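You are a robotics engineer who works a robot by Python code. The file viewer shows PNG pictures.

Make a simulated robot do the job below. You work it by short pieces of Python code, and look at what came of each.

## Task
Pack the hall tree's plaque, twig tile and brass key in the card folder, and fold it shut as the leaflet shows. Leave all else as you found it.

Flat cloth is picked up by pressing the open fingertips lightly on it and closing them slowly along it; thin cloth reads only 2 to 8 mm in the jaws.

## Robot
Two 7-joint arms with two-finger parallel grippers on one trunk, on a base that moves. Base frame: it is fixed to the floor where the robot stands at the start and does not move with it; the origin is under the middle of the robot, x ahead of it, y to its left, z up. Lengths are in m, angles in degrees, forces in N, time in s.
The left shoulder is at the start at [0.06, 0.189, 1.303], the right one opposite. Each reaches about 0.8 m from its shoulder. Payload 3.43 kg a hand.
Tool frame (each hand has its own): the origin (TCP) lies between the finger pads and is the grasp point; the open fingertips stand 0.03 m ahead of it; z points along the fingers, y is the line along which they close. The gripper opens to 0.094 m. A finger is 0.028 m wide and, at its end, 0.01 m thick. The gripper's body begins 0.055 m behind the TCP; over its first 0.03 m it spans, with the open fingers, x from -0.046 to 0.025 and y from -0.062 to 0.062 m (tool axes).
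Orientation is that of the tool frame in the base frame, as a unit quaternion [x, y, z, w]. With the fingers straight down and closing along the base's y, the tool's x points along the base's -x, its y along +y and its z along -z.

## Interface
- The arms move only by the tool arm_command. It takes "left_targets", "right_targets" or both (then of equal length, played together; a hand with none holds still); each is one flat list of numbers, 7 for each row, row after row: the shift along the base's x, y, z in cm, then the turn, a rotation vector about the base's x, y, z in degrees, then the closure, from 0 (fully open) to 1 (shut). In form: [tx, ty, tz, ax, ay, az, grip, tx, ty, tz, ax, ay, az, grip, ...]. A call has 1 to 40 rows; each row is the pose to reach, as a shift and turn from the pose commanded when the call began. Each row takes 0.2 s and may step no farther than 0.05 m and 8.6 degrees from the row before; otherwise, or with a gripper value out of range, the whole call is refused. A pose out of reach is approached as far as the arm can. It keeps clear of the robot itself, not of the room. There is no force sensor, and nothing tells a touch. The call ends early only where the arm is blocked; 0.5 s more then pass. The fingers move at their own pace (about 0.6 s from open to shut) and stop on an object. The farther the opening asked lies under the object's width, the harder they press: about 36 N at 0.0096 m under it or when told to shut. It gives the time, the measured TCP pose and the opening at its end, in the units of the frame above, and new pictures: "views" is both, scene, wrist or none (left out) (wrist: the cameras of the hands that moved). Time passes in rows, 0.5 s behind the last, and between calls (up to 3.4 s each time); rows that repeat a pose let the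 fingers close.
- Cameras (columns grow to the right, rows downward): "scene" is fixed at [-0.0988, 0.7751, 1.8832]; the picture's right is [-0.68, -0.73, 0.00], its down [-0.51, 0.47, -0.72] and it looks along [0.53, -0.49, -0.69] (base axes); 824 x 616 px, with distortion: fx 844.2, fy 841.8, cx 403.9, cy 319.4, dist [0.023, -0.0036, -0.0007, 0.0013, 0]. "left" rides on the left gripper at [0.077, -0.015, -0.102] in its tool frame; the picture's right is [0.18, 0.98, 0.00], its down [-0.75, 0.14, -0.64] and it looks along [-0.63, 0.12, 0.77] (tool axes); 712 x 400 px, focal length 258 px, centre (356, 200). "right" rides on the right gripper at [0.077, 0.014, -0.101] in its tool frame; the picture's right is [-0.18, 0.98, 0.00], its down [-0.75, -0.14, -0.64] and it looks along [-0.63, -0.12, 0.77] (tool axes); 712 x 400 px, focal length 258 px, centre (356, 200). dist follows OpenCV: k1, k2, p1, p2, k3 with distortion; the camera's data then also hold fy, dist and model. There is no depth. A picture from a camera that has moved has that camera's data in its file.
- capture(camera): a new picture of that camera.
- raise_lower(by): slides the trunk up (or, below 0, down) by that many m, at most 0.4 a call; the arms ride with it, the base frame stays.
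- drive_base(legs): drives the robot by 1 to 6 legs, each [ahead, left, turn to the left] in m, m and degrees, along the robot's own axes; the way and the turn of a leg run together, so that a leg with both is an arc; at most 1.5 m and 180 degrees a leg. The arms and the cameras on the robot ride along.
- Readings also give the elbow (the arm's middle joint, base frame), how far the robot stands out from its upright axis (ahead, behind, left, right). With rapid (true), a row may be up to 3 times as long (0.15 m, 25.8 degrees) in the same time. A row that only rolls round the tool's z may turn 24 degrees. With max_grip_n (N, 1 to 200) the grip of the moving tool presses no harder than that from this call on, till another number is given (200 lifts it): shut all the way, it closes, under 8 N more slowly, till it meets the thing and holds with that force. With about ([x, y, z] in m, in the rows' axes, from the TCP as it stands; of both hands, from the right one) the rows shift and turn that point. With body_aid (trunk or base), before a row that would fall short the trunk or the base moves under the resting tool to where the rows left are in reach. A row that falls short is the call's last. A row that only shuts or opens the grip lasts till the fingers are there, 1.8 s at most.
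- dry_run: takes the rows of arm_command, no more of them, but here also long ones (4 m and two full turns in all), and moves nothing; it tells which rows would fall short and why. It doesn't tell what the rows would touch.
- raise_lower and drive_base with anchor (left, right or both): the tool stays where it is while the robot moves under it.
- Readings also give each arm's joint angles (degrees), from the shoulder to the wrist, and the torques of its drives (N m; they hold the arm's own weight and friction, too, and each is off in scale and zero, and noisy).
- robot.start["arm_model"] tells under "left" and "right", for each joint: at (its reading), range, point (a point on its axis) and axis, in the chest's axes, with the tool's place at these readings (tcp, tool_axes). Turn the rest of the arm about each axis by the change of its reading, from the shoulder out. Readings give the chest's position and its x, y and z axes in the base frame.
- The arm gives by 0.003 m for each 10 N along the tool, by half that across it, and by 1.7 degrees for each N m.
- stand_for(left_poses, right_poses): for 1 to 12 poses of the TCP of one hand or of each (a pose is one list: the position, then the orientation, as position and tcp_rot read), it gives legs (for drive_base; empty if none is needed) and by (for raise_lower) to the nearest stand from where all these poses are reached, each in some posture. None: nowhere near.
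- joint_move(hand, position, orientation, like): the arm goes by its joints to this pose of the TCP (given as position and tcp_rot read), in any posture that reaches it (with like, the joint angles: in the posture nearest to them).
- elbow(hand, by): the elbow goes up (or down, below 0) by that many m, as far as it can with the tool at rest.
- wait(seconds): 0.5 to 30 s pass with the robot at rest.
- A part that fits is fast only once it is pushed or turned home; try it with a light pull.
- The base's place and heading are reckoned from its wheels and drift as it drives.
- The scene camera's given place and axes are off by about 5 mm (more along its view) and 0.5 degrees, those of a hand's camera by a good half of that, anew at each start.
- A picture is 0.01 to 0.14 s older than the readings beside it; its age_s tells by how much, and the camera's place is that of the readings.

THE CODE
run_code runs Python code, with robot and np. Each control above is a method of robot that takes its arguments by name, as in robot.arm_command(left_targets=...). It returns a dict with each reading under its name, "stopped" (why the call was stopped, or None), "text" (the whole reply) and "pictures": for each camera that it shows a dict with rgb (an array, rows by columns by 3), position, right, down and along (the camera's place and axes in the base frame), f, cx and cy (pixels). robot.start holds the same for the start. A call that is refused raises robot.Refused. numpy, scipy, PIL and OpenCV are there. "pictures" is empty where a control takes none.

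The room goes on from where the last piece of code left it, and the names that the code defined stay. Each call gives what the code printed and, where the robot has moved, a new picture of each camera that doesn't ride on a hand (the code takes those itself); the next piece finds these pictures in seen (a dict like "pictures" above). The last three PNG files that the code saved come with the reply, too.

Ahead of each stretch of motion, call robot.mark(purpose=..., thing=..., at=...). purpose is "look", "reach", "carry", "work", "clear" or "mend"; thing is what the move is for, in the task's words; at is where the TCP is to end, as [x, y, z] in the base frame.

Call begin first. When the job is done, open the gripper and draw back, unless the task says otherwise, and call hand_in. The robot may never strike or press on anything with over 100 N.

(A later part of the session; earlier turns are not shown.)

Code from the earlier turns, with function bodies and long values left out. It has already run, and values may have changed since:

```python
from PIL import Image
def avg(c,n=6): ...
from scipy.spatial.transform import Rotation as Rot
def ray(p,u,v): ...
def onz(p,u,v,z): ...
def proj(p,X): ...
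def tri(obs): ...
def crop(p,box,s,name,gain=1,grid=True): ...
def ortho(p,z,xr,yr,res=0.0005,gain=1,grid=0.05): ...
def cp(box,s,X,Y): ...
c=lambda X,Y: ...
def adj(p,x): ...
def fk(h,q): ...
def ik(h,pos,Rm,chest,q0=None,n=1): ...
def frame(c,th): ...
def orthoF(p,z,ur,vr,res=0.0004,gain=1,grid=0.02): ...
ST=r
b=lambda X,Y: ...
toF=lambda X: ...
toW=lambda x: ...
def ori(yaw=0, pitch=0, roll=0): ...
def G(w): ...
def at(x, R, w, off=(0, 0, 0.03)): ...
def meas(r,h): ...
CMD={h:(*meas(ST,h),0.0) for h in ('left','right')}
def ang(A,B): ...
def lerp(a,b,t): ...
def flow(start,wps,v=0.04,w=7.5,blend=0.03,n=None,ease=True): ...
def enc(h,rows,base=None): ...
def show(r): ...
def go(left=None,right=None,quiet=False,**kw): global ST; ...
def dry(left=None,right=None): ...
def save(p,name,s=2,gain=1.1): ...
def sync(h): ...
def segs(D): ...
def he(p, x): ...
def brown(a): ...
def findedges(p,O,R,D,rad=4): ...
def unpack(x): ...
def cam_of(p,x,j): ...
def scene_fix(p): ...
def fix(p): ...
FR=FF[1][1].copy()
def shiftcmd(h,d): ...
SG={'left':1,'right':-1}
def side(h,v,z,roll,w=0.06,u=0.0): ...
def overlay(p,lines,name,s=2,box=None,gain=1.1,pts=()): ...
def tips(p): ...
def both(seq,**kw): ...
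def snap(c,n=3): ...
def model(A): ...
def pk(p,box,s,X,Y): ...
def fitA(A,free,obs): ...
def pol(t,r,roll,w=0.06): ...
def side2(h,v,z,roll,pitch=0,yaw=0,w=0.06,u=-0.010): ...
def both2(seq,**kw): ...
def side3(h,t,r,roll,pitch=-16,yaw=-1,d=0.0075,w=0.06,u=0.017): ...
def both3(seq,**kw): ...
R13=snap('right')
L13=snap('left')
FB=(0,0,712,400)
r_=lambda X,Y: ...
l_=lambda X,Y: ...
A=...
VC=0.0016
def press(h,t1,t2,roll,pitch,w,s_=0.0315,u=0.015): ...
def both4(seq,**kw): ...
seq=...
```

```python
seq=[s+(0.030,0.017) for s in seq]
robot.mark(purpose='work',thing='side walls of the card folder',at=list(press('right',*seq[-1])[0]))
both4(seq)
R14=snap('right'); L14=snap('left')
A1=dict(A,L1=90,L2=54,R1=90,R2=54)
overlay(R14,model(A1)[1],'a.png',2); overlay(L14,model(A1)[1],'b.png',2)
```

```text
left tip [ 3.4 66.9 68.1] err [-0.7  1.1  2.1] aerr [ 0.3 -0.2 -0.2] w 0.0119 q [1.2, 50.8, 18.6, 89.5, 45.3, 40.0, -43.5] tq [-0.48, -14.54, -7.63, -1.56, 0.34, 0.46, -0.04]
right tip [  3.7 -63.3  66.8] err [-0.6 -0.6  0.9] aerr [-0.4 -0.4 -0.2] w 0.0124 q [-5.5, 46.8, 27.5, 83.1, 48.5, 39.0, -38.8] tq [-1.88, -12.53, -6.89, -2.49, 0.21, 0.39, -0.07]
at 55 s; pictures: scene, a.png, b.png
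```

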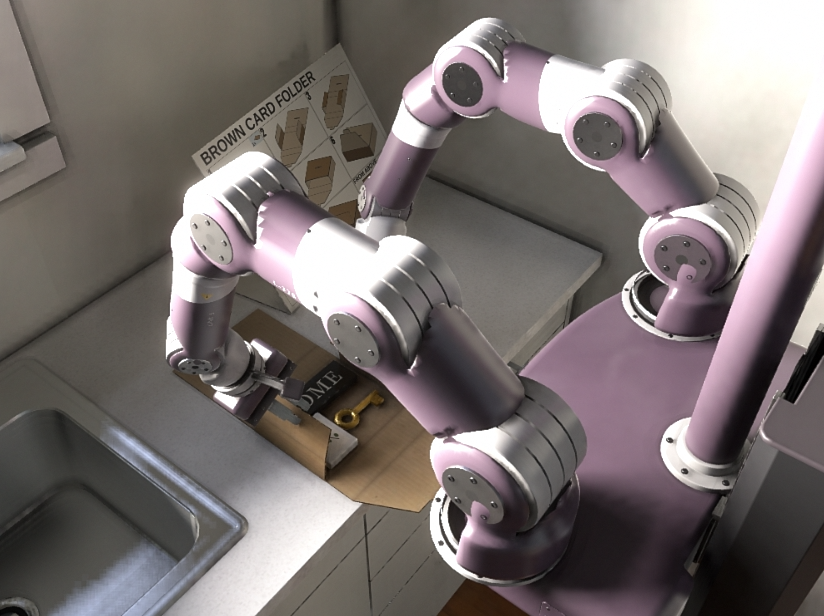

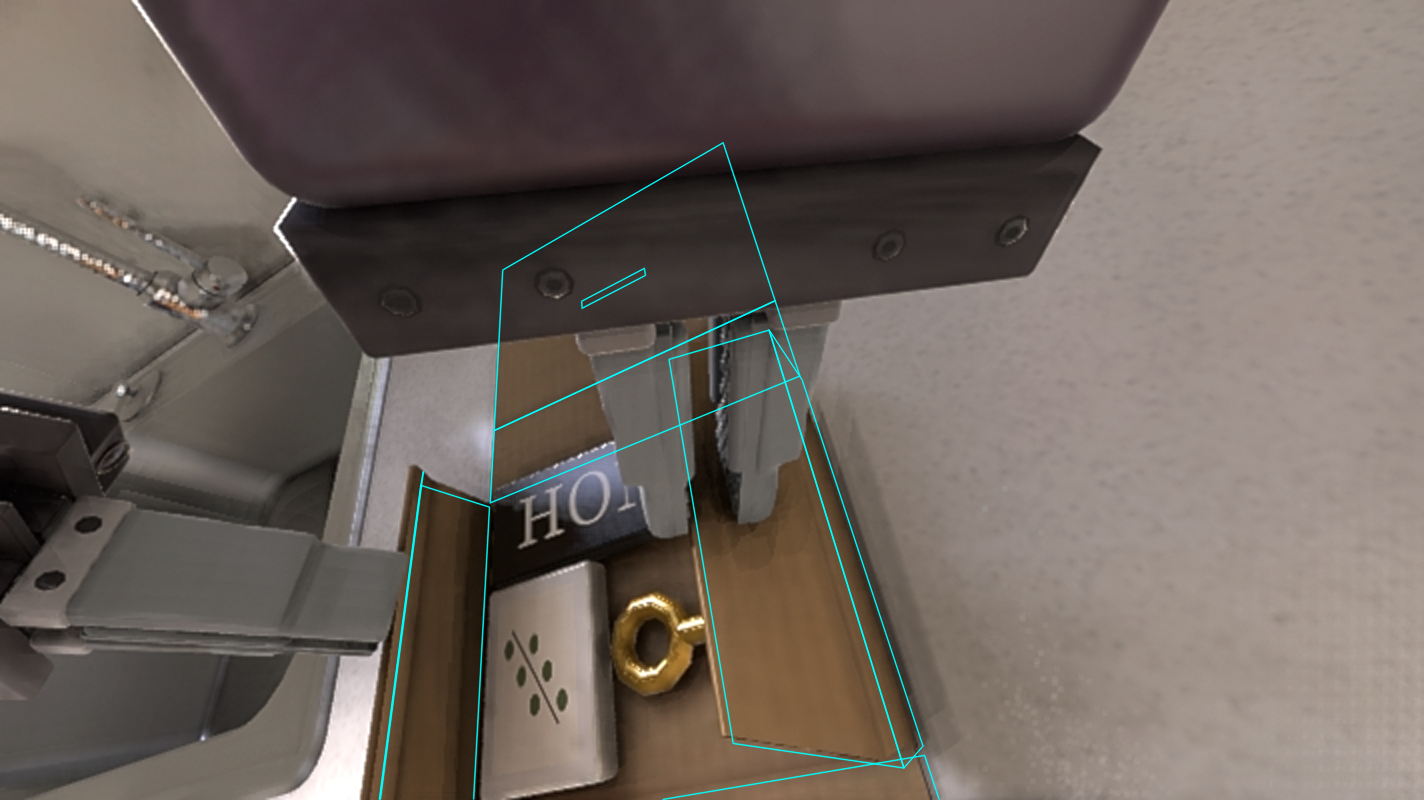

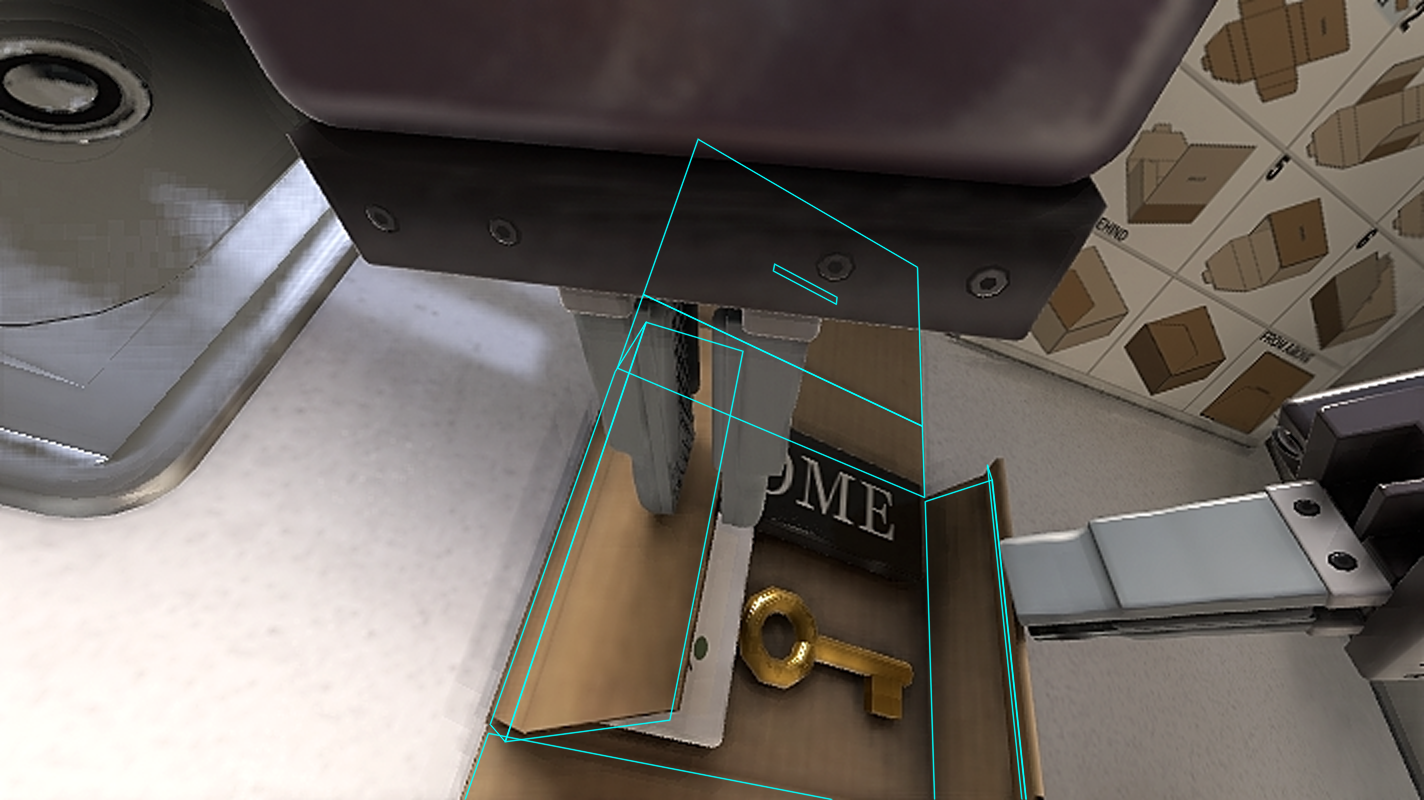

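```python
overlay(R14,[],'a.png',4,(220,0,560,220),gain=1.4); overlay(L14,[],'b.png',4,(170,0,510,220),gain=1.3)
```

```text
at 55 s; pictures: a.png, b.png
```

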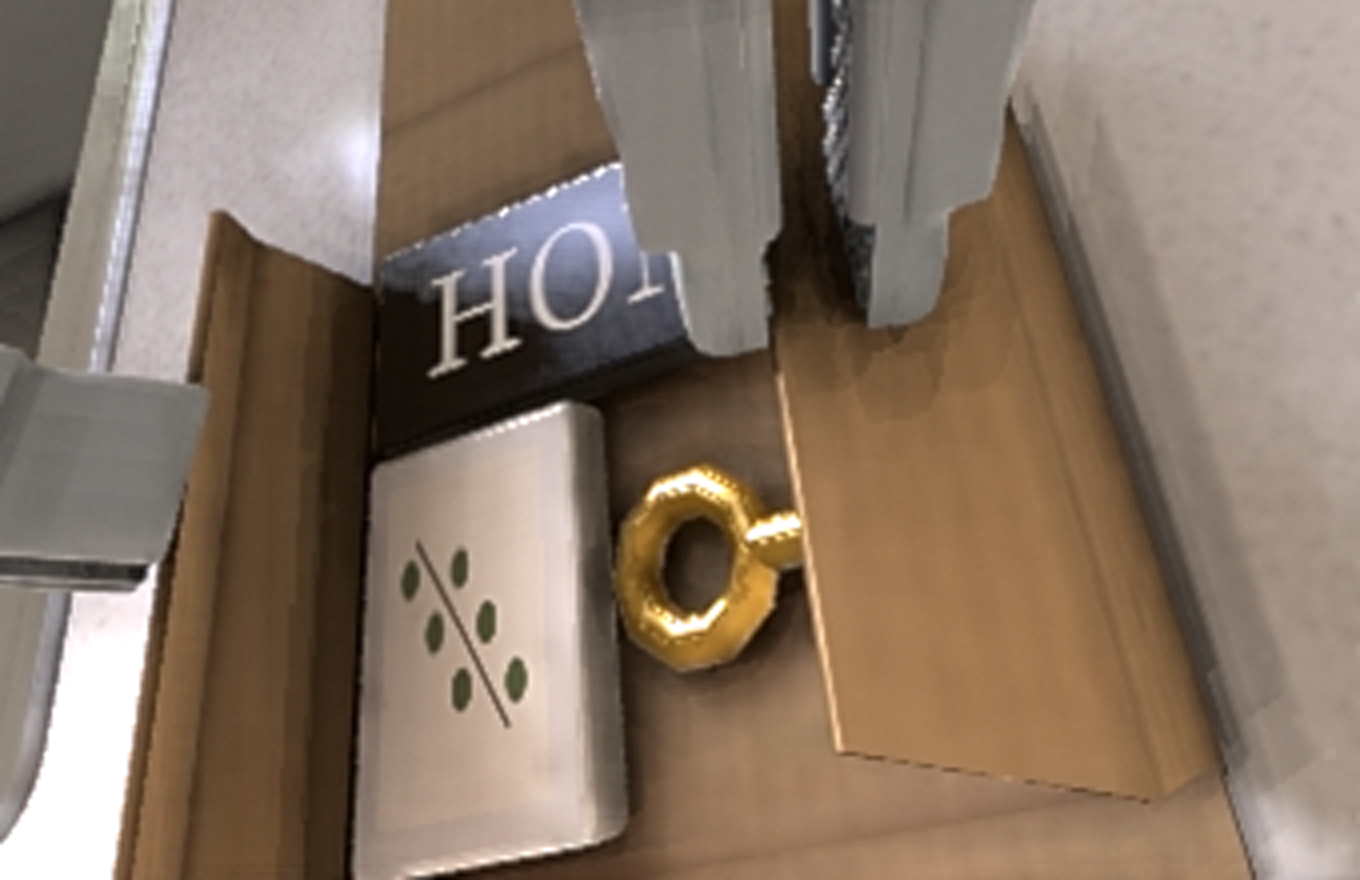

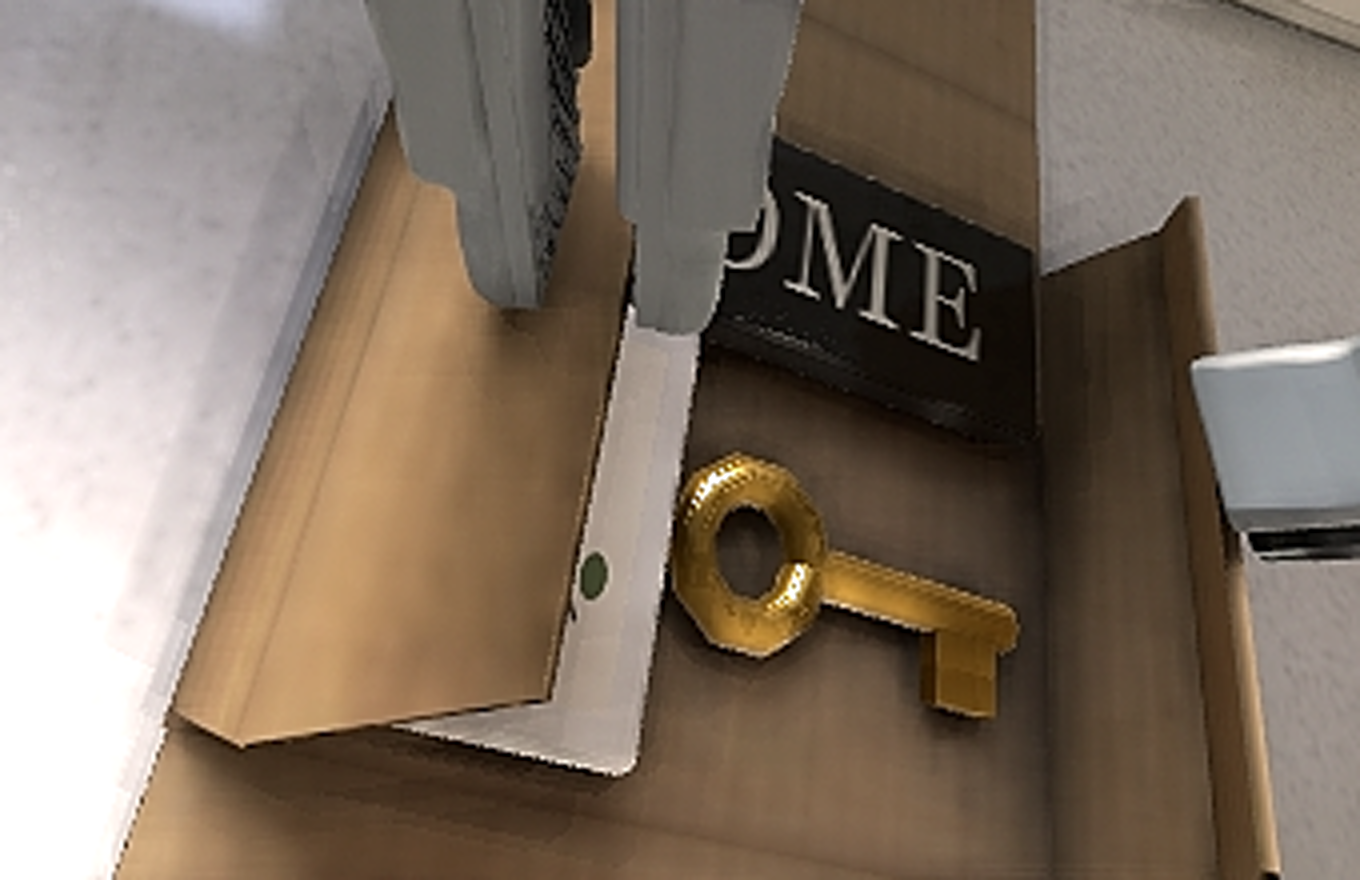

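```python
r_=lambda X,Y:pk(R14,(220,0,560,220),4,X,Y); l_=lambda X,Y:pk(L14,(170,0,510,220),4,X,Y)
A=fitA(A1,['L1','L2','R1','R2','u','v','yaw','z'],[('R2f',r_(836,751)),('R1f',r_(1152,800)),('R0f',r_(1218,762)),('L2b',r_(222,211)),('L1b',r_(254,245)),('L0b',r_(372,288)),
 ('L2f',l_(550,698)),('L1f',l_(243,746)),('L0f',l_(180,708)),('R2b',l_(1186,197)),('R1b',l_(1162,231)),('R0b',l_(1042,276)),('R2f',l_(1262,872))])
```

```text
{'L1': 97.2, 'L2': 37.2, 'R1': 95.3, 'R2': 38.2, 'u': 2.1, 'v': 2.4, 'yaw': -0.7, 'z': -0.5} res [-0.2 -0.4 -0.6 -1.  -2.1  0.7 -0.1  1.4  0.6  2.3  0.3  0.4  0.4 -0.6
  0.2 -0.   2.2 -0.3 -0.2  0.5  0.7  0.8  0.7 -0.2 -0.1  1.2]
at 55 s; pictures: none, as the robot has not moved
```

```python
VC=0.0024
def press(h,t1,t2,roll,pitch=-8,w=0.012,s_=0.028,u=0.017):
    s=SG[h]; e=lambda a:np.array([np.cos(np.radians(a)),np.sin(np.radians(a))])
    knee=np.array([0.0916,0])+0.0424*e(t1); f=t1+t2; n=e(f-90)
    R=ori(0,pitch,-s*roll)
    a=0.0 if f<=180-roll else 0.0075
    c=knee+(s_-a)*e(f)+0.002*n
    return at((u,VC+s*c[0],c[1]-0.001),R,w,off=(-0.013,s*(w/2+a),0.03))
for h,a in (('left',(97.2,37.2)),('right',(95.3,38.2))): print((toF(press(h,*a,28)[0])-toF(meas(ST,h)[0]))*1000)
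seq=[(93,45,25),(88,54,22),(83,63,19),(80,70,16.5),(80,74,16)]
robot.mark(purpose='work',thing='side flaps of the card folder',at=list(press('right',*seq[-1])[0]))
both4(seq)
R15=snap('right'); L15=snap('left')
A1=dict(A,L1=80,L2=74,R1=80,R2=74)
overlay(R15,model(A1)[1],'a.png',3,(160,0,620,260),gain=1.3); overlay(L15,model(A1)[1],'b.png',3,(100,0,560,260),gain=1.3)
```

```text
[ 0.71621291 -0.68923224 -1.28482814]
[0.6373582  0.05877302 0.35086556]
left tip [ 3.8 72.  59.9] err [-0.5  0.2  1.7] aerr [-0.1 -0.4 -0.3] w 0.0121 q [-4.1, 50.5, 16.4, 91.5, 31.6, 32.5, -25.9] tq [0.01, -14.18, -7.91, -1.75, 0.19, 0.06, -0.01]
right tip [  3.8 -66.7  58.3] err [-0.4  0.4  0.1] aerr [-0.1 -0.2 -0.2] w 0.0118 q [-11.1, 48.1, 23.2, 84.7, 32.3, 33.0, -18.4] tq [-1.04, -14.78, -7.34, -2.72, 0.42, -0.1, -0.1]
at 56 s; pictures: scene, a.png, b.png
```

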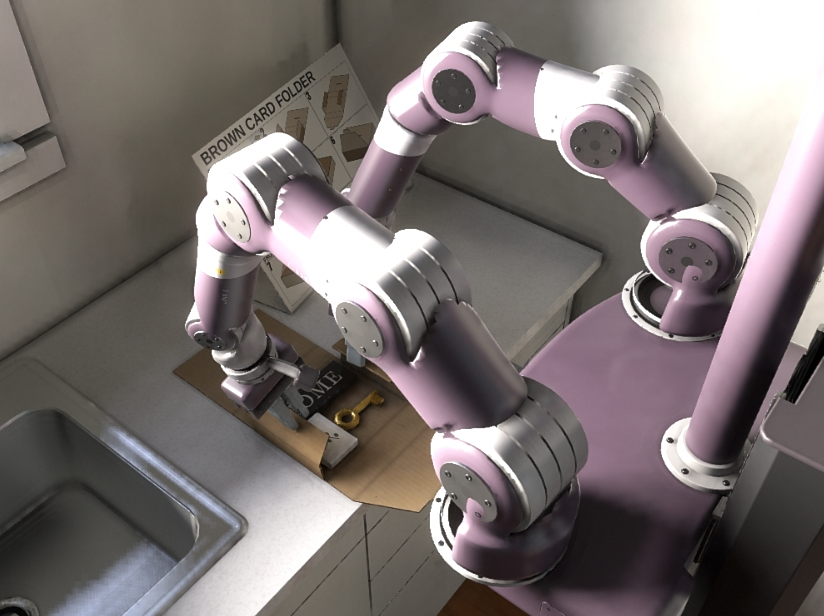

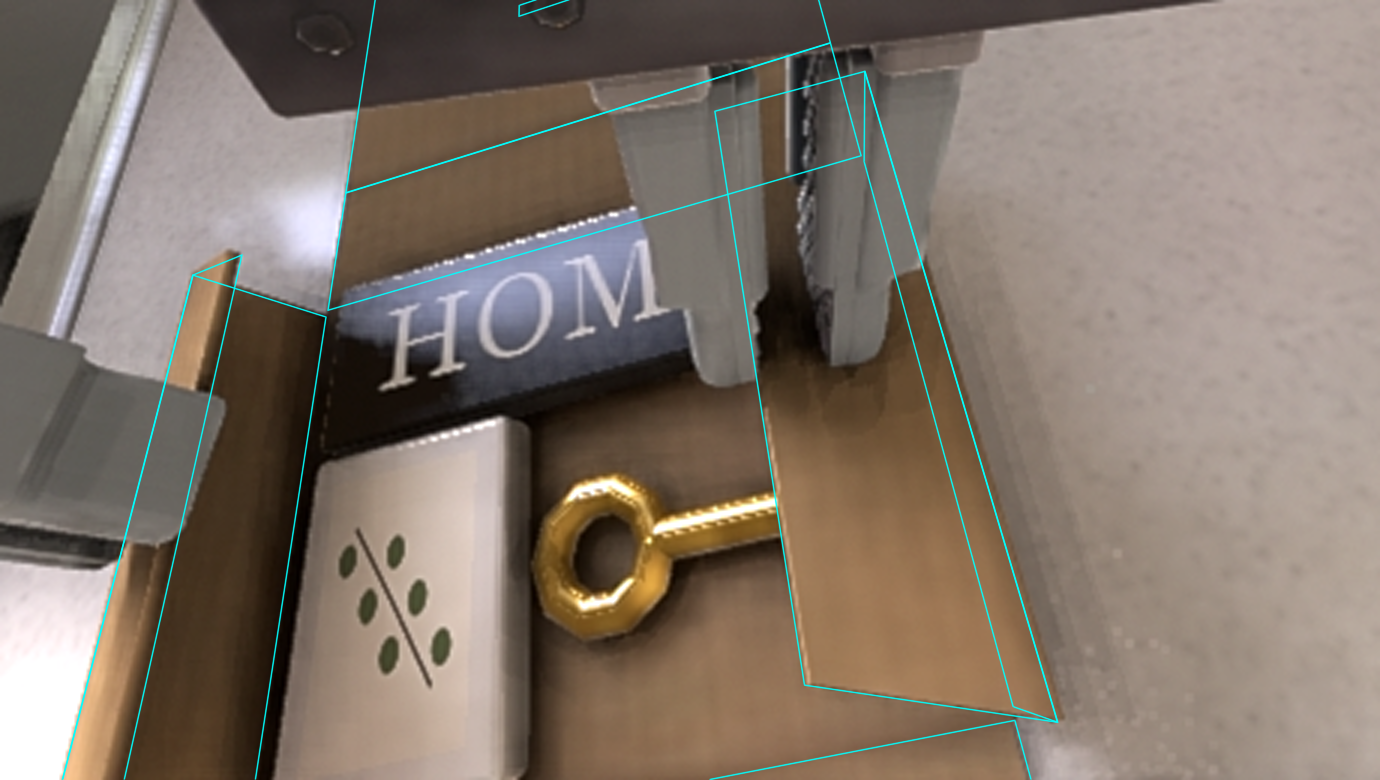

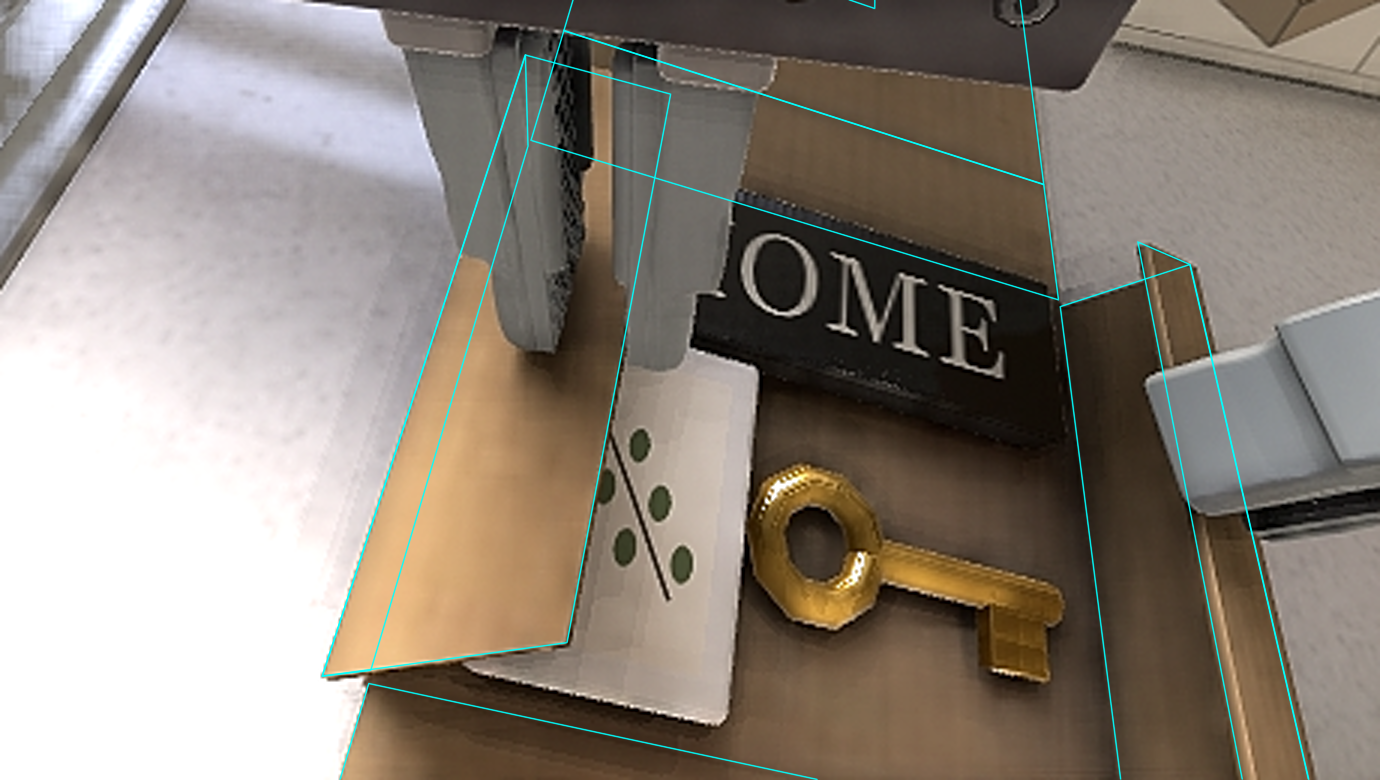

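```python
seq=[(88,74,17),(97,73,19),(105,73,20.5),(111,73,21),(112,74,21)]
robot.mark(purpose='work',thing='side flaps of the card folder',at=list(press('right',94,115,15)[0]))
both4(seq)
R16=snap('right'); L16=snap('left')
seq=[(108,85,20),(102,98,18),(97,109,16),(94,116,15)]
both4(seq)
R17=snap('right'); L17=snap('left')
def pair(R_,L_,A1,name,s=2):
    overlay(R_,model(A1)[1],'t1.png',s,(160,0,620,260),gain=1.3); overlay(L_,model(A1)[1],'t2.png',s,(100,0,560,260),gain=1.3)
    Image.fromarray(np.concatenate([np.array(Image.open(x)) for x in('t2.png','t1.png')],1)).save(name)
pair(R16,L16,dict(A,L1=112,L2=74,R1=112,R2=74),'a.png'); pair(R17,L17,dict(A,L1=94,L2=116,R1=94,R2=116),'b.png')
import os; os.remove('t1.png'); os.remove('t2.png')
```

```text
left tip [ 4.1 45.4 45.7] err [-0.1 -0.3  1.1] aerr [ 0.3 -0.1 -0.3] w 0.0119 q [-5.3, 53.1, 18.0, 88.3, 40.3, 33.9, -32.9] tq [0.07, -13.76, -7.89, -1.88, 0.14, 0.02, 0.08]
right tip [  4.2 -40.7  45.3] err [-0.   0.1  0.7] aerr [-0.1 -0.1 -0.2] w 0.0112 q [-12.0, 50.2, 25.2, 81.4, 41.9, 33.9, -26.6] tq [-1.32, -13.46, -5.75, -1.2, 0.25, 0.54, -0.07]
left tip [ 4.8 61.2 40.5] err [0.6 1.5 2.5] aerr [-0.  -0.2 -0.2] w 0.0119 q [-6.3, 53.6, 16.7, 89.1, 31.7, 30.9, -24.0] tq [0.14, -13.96, -8.0, -2.07, 0.02, -0.02, 0.06]
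right tip [  5.1 -55.3  38. ] err [ 0.9 -0.3 -0. ] aerr [-0.2 -0.2 -0. ] w 0.0113 q [-13.3, 51.4, 23.2, 82.4, 32.3, 31.4, -16.6] tq [-1.33, -13.52, -6.75, -2.12, 0.25, 0.25, -0.03]
at 59 s; pictures: scene, a.png, b.png
```

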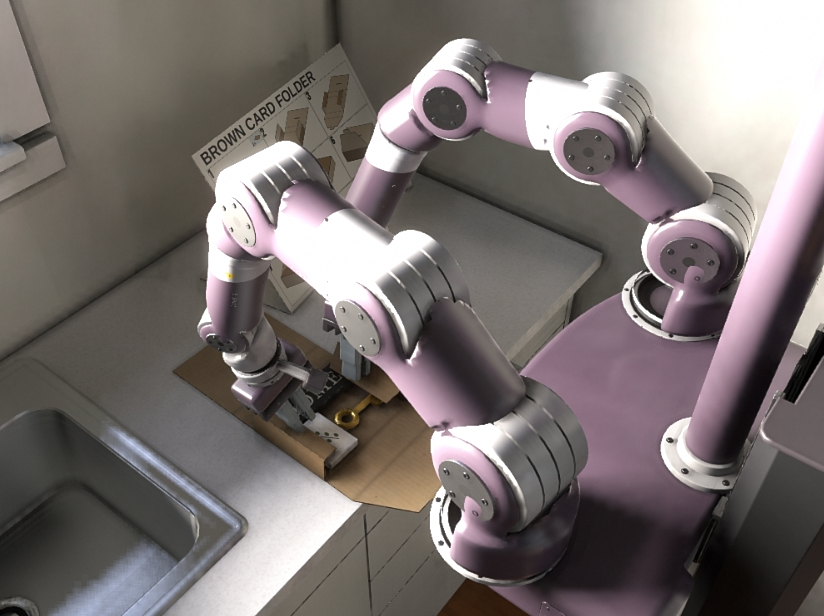

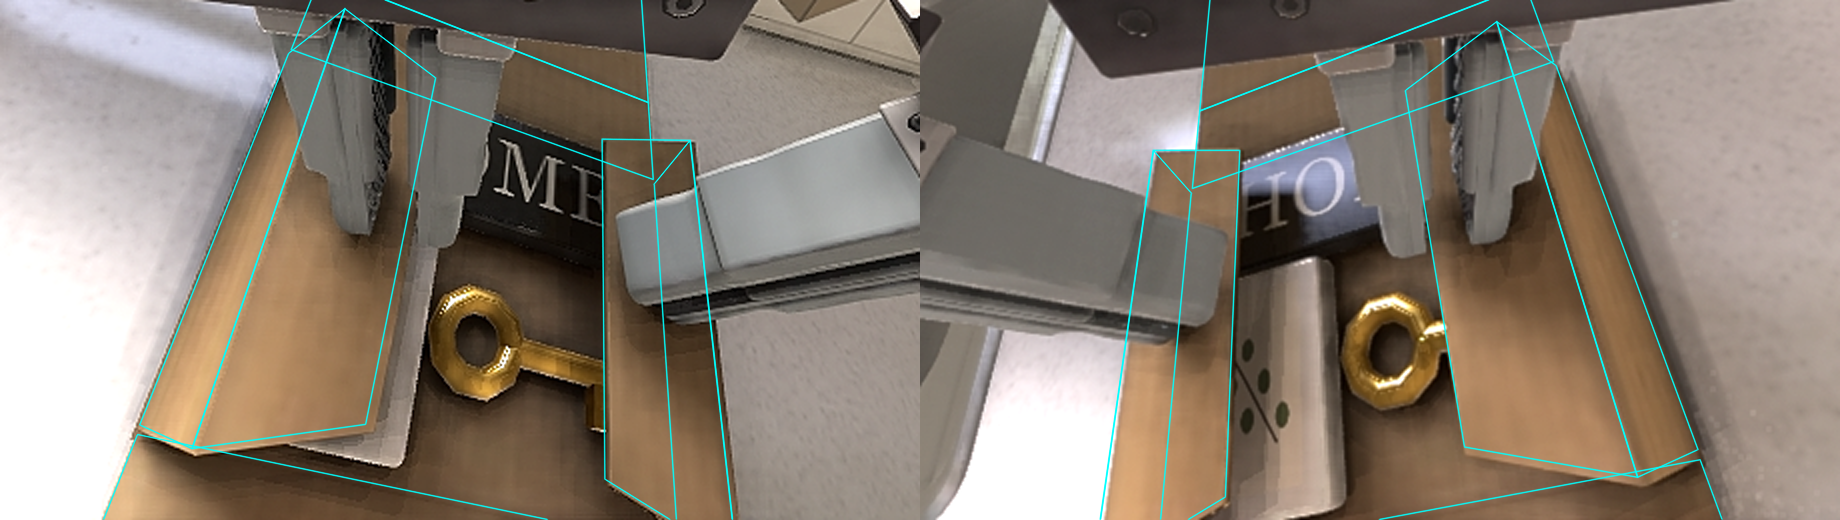

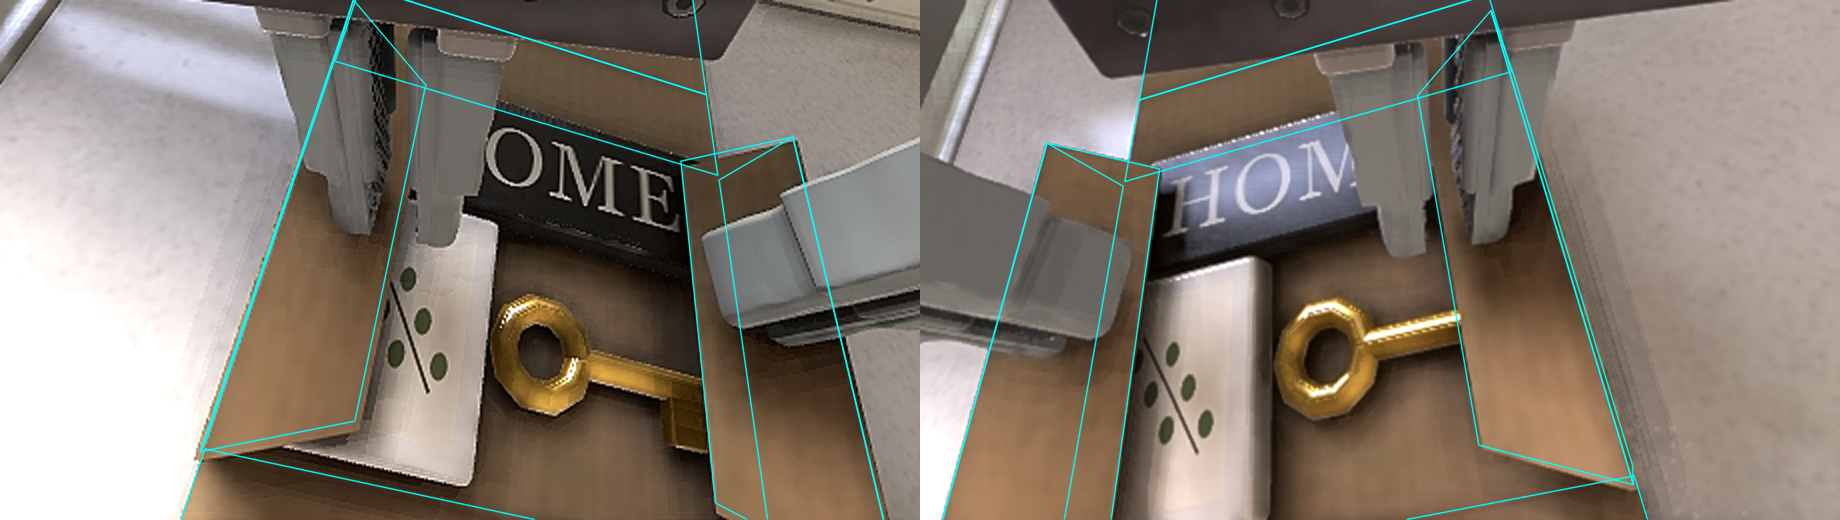

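```python
def up(h,dv,dz): return (CMD[h][0]+FR@np.array([0,SG[h]*dv,dz]),CMD[h][1],CMD[h][2])
robot.mark(purpose='clear',thing='side flaps of the card folder',at=list(up('right',0.008,0.04)[0]))
go(flow(CMD['left'],[up('left',0.008,0.04)],v=0.015),flow(CMD['right'],[up('right',0.008,0.04)],v=0.015))
R18=snap('right'); L18=snap('left')
A['u']=0.5
overlay(R18,model(dict(A,L1=90,L2=90,R1=90,R2=90))[1],'a.png',3,(160,0,620,260),gain=1.3); overlay(L18,model(dict(A,L1=90,L2=90,R1=90,R2=90))[1],'b.png',3,(100,0,560,260),gain=1.3)
```

```text
left tip [ 4.3 68.4 78.4] err [0.1 0.6 0.4] aerr [-0.  -0.2 -0.2] w 0.012 q [-5.3, 47.7, 15.6, 92.9, 28.8, 33.7, -21.7] tq [-0.63, -13.66, -8.19, -2.19, 0.13, 0.25, 0.06]
right tip [  3.7 -62.4  77.4] err [-0.6  0.6 -0.6] aerr [-0.2 -0.2 -0.2] w 0.0113 q [-12.1, 45.2, 22.3, 86.6, 29.7, 34.0, -14.6] tq [-1.27, -13.87, -7.72, -3.17, 0.29, 0.3, -0.07]
at 60 s; pictures: scene, a.png, b.png
```

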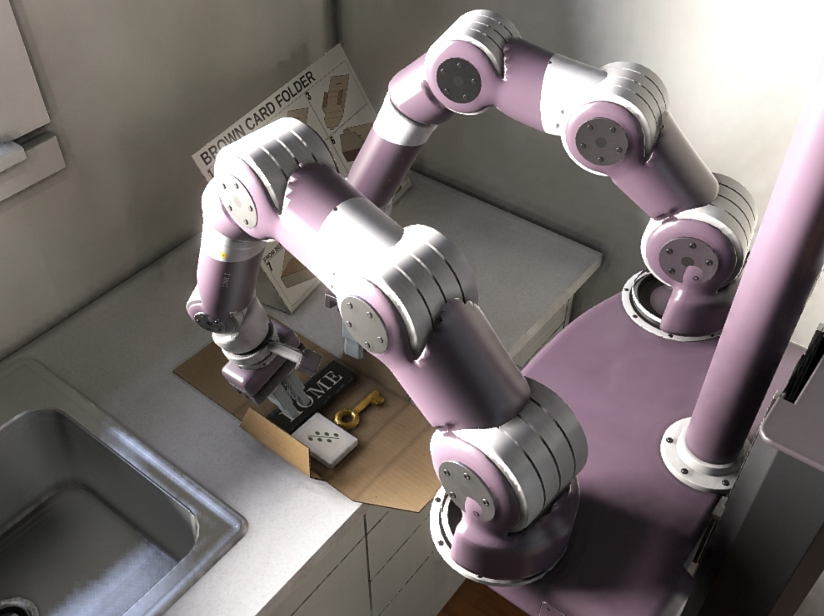

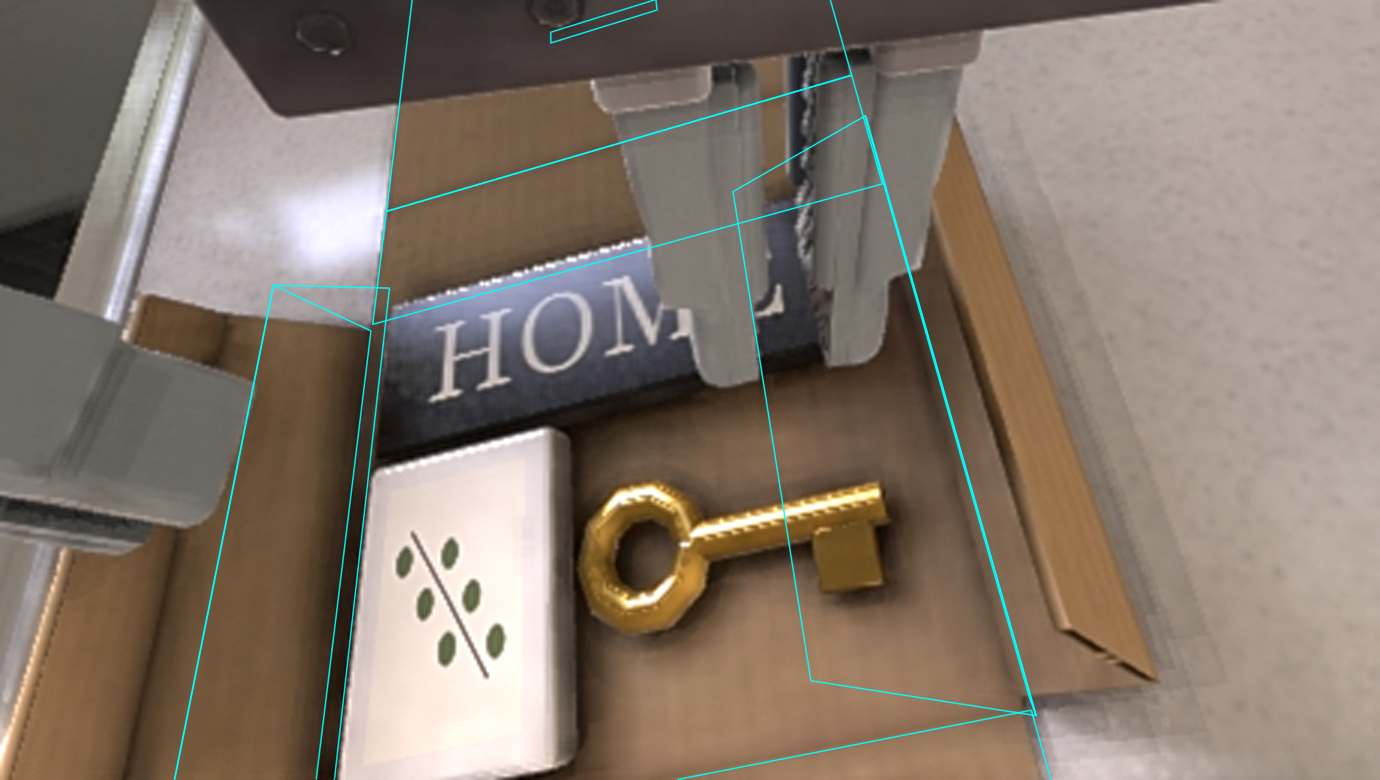

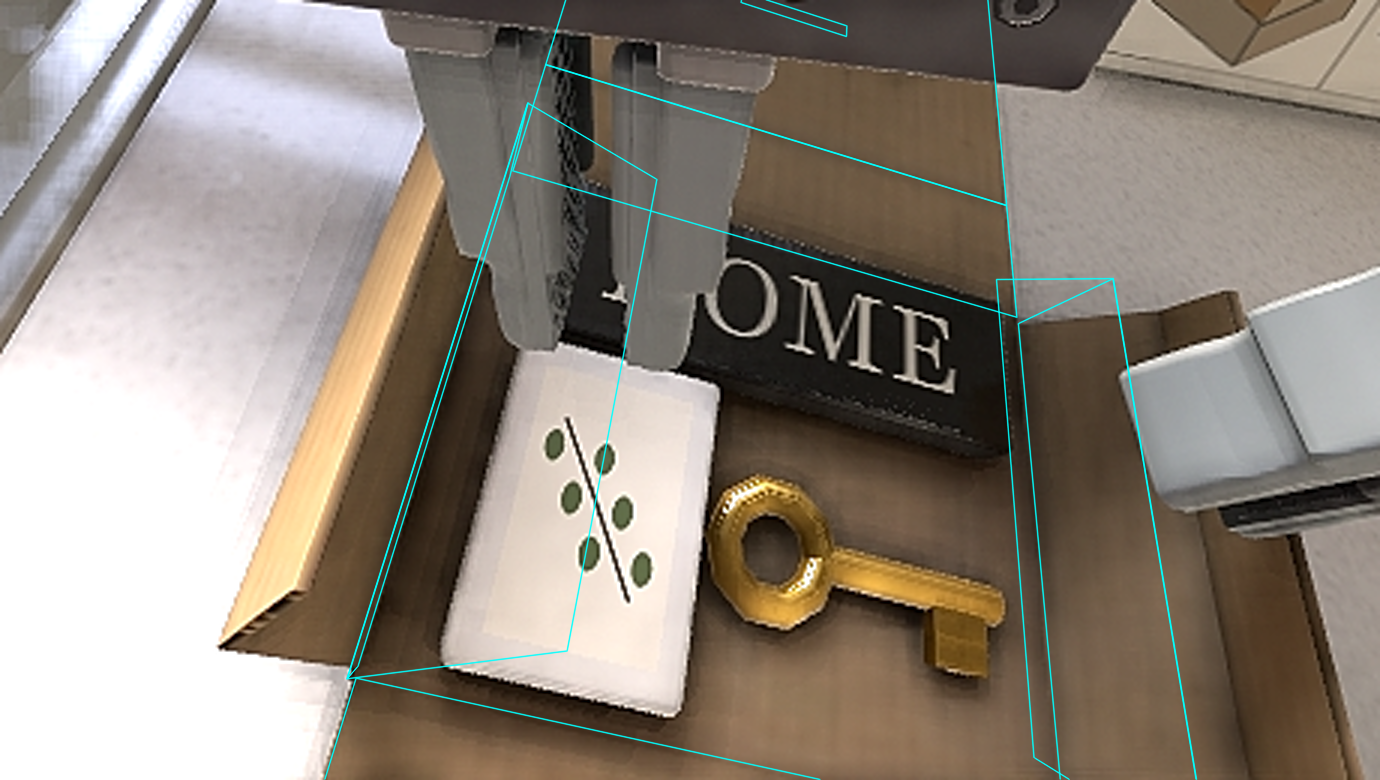

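```python
r_=lambda X,Y:pk(R18,(160,0,620,260),3,X,Y); l_=lambda X,Y:pk(L18,(100,0,560,260),3,X,Y)
A=fitA(dict(A,L1=45,L2=50,R1=45,R2=50),['L1','L2','R1','R2','u','v','yaw','z'],[('R2f',r_(1058,627)),('R1f',r_(1150,680)),('R0f',r_(1028,696)),('L2b',r_(145,295)),('L1b',r_(229,315)),
 ('L2f',l_(305,592)),('L1f',l_(226,648)),('L0f',l_(355,665)),('R2b',l_(1228,292)),('R1b',l_(1160,312)),('R0b',l_(1018,324))])
R19=snap('right'); L19=snap('left')
pair(R19,L19,A,'a.png'); os.remove('t1.png'); os.remove('t2.png')
```

```text
{'L1': 56.0, 'L2': 55.1, 'R1': 57.2, 'R2': 56.0, 'u': 0.7, 'v': 2.7, 'yaw': -0.7, 'z': -2.0} res [-0.7 -0.8 -1.7 -1.8  0.1  0.1 -0.2 -0.1  0.5  0.2 -0.   0.8 -0.3  0.
 -0.7  0.1  0.5  2.   1.3  1.8  1.3  0.1]
at 60 s; pictures: a.png
```

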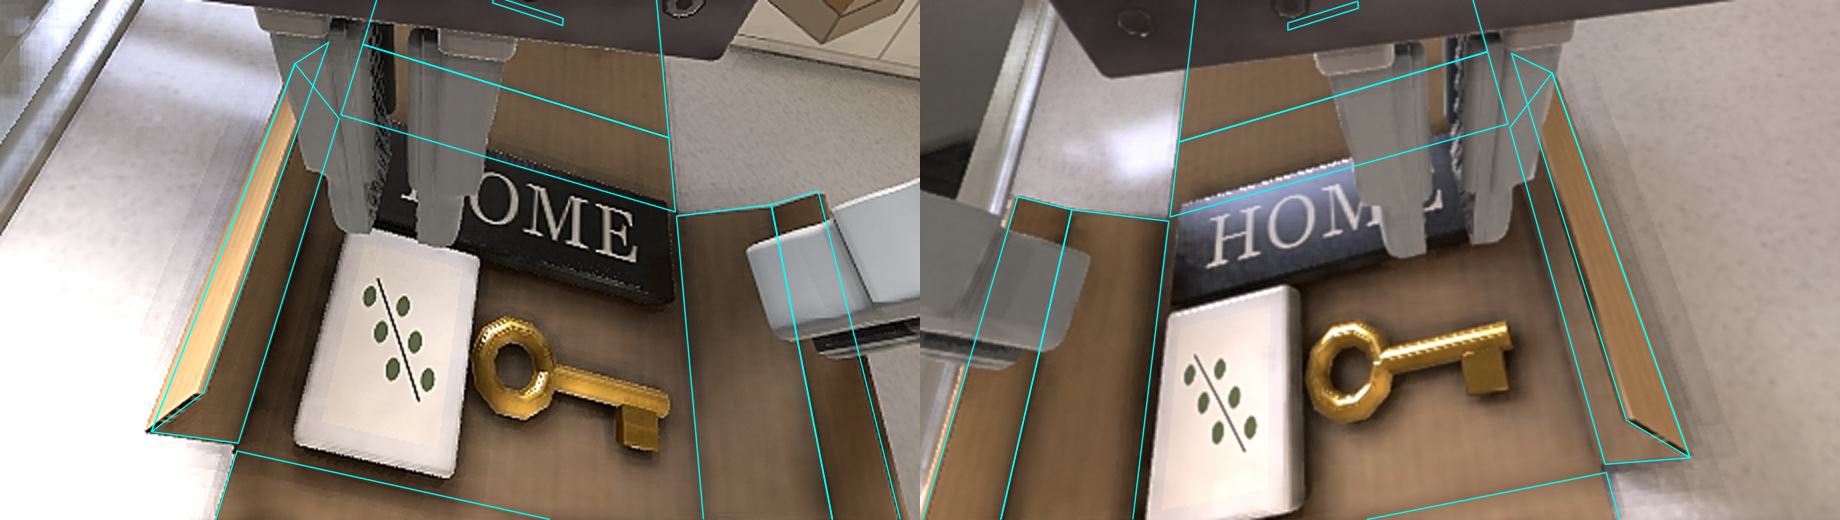

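```python
VC=0.0027
e2=lambda a:np.array([np.cos(np.radians(a)),np.sin(np.radians(a))])
def tipc(h,c,roll,a,pitch=-4,u=0.002,w=0.0):
    # point of the closed fingertip, a metres outward of the seam, at (v,z)=c
    s=SG[h]; return at((u,VC+s*c[0],c[1]),ori(0,pitch,-s*roll),w,off=(0,s*a,0.03))
def wallpt(t,r=0.034): return np.array([0.0916,-0.001])+r*e2(t)+0.002*e2(t-90)
rows={}
for h in SG:
    pre=flow(CMD[h],[tipc(h,(0.075,0.096),18,-0.009),tipc(h,(0.128,0.092),23,-0.009),tipc(h,(0.124,0.030),25,-0.009)],v=0.025,blend=0.025,ease=False)
    rows[h]=pre+[tipc(h,wallpt(t),25,-0.009) for t in (62,76,90,103,115,125,132,135,135)]
_=dry(rows['left'],rows['right'])
robot.mark(purpose='work',thing='side walls of the card folder',at=list(rows['right'][-1][0]))
go(rows['left'],rows['right'])
R20=snap('right'); L20=snap('left')
pair(R20,L20,dict(A,L1=135,R1=135),'a.png'); os.remove('t1.png'); os.remove('t2.png')
```

```text
every row is in reach
left tip [ 4.1 80.5 22.1] err [2.1 0.6 1.5] aerr [ 0.1 -0.1 -0.3] w 0.0002 q [2.0, 53.2, 24.9, 86.2, 52.0, 32.0, -51.7] tq [-0.2, -13.04, -7.25, -1.28, 0.16, 0.52, 0.06]
right tip [  2.  -75.5  22.2] err [-0.1 -1.   1.6] aerr [-0.1 -0.2  0. ] w 0.0 q [-5.6, 48.9, 33.5, 79.9, 54.9, 31.1, -46.1] tq [-1.24, -12.83, -6.61, -2.53, 0.47, 0.38, -0.13]
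at 63 s; pictures: scene, a.png
```

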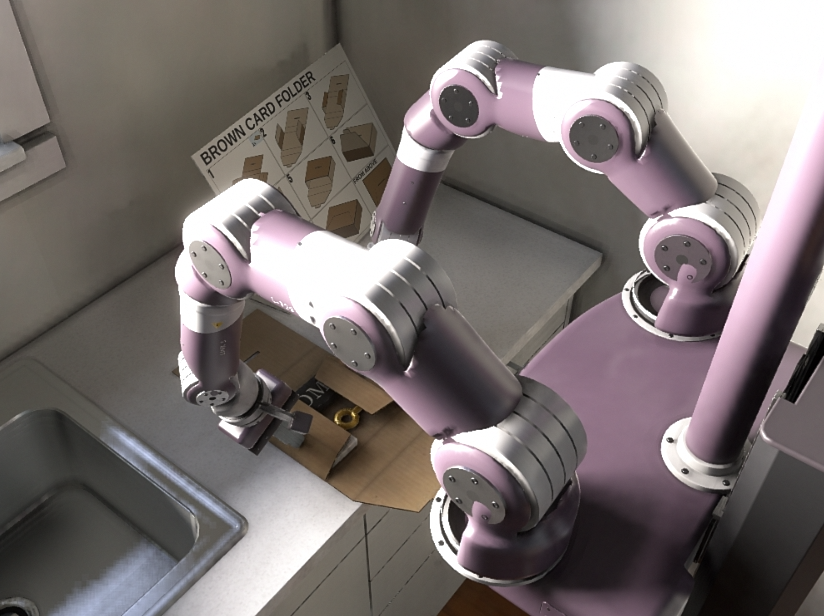

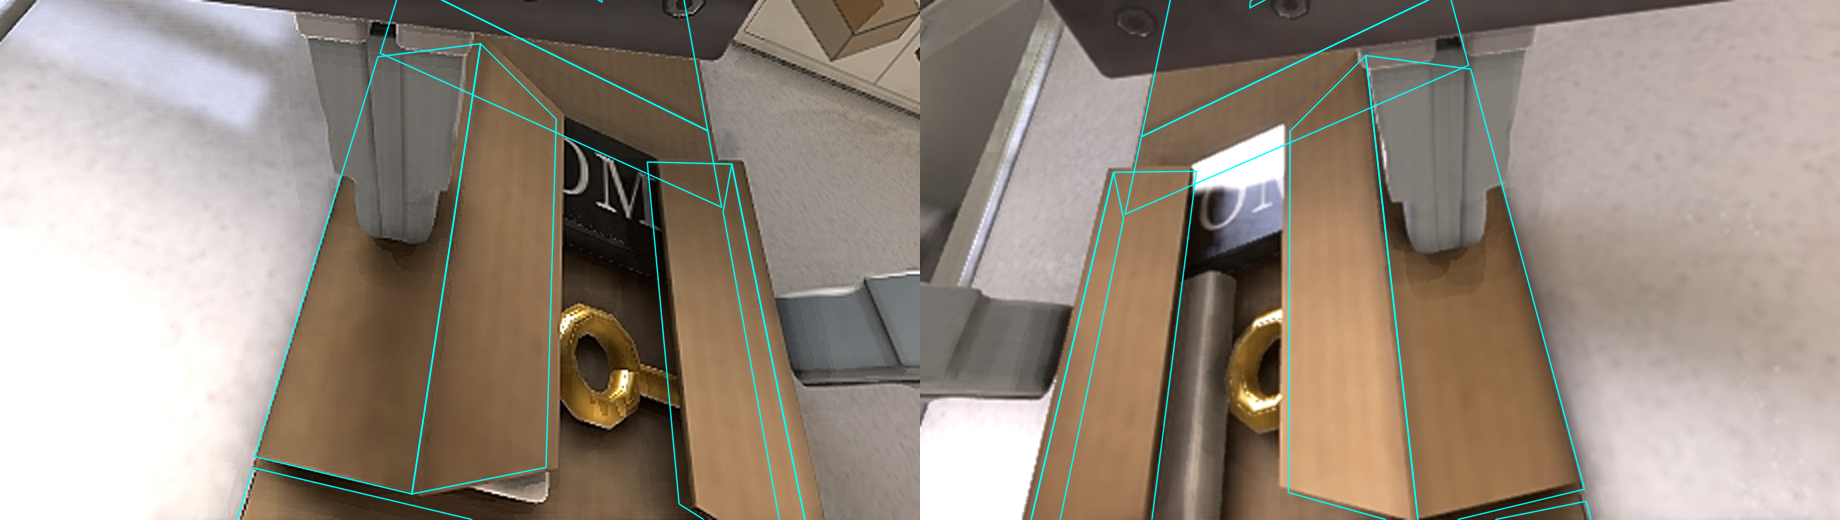

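```python
rows={h:flow(CMD[h],[tipc(h,wallpt(100),25,-0.009),tipc(h,(0.120,0.034),25,-0.009),tipc(h,(0.122,0.080),25,-0.009),tipc(h,(0.098,0.090),24,0.0)],v=0.022,blend=0.015) for h in SG}
robot.mark(purpose='reach',thing='side flaps of the card folder',at=list(rows['right'][-1][0]))
go(rows['left'],rows['right'])
R21=snap('right'); L21=snap('left')
A1=dict(A,L1=68,R1=68)
overlay(R21,model(A1)[1],'a.png',3,(160,0,620,260),gain=1.3); overlay(L21,model(A1)[1],'b.png',3,(100,0,560,260),gain=1.3)
```

```text
left tip [  2.2 101.   89.6] err [-0.   0.3 -0.3] aerr [ 0.  -0.5 -0.1] w 0.0002 q [4.3, 42.4, 22.4, 93.9, 43.5, 35.5, -44.4] tq [-0.29, -13.76, -7.66, -1.74, 0.33, 0.35, 0.03]
right tip [  1.4 -95.4  89.8] err [-0.7 -0.1 -0.2] aerr [ 0.  -0.2 -0.1] w 0.0 q [-3.0, 38.1, 31.0, 88.4, 46.7, 34.3, -39.4] tq [-0.87, -13.09, -7.35, -2.87, 0.47, 0.44, -0.12]
at 65 s; pictures: scene, a.png, b.png
```

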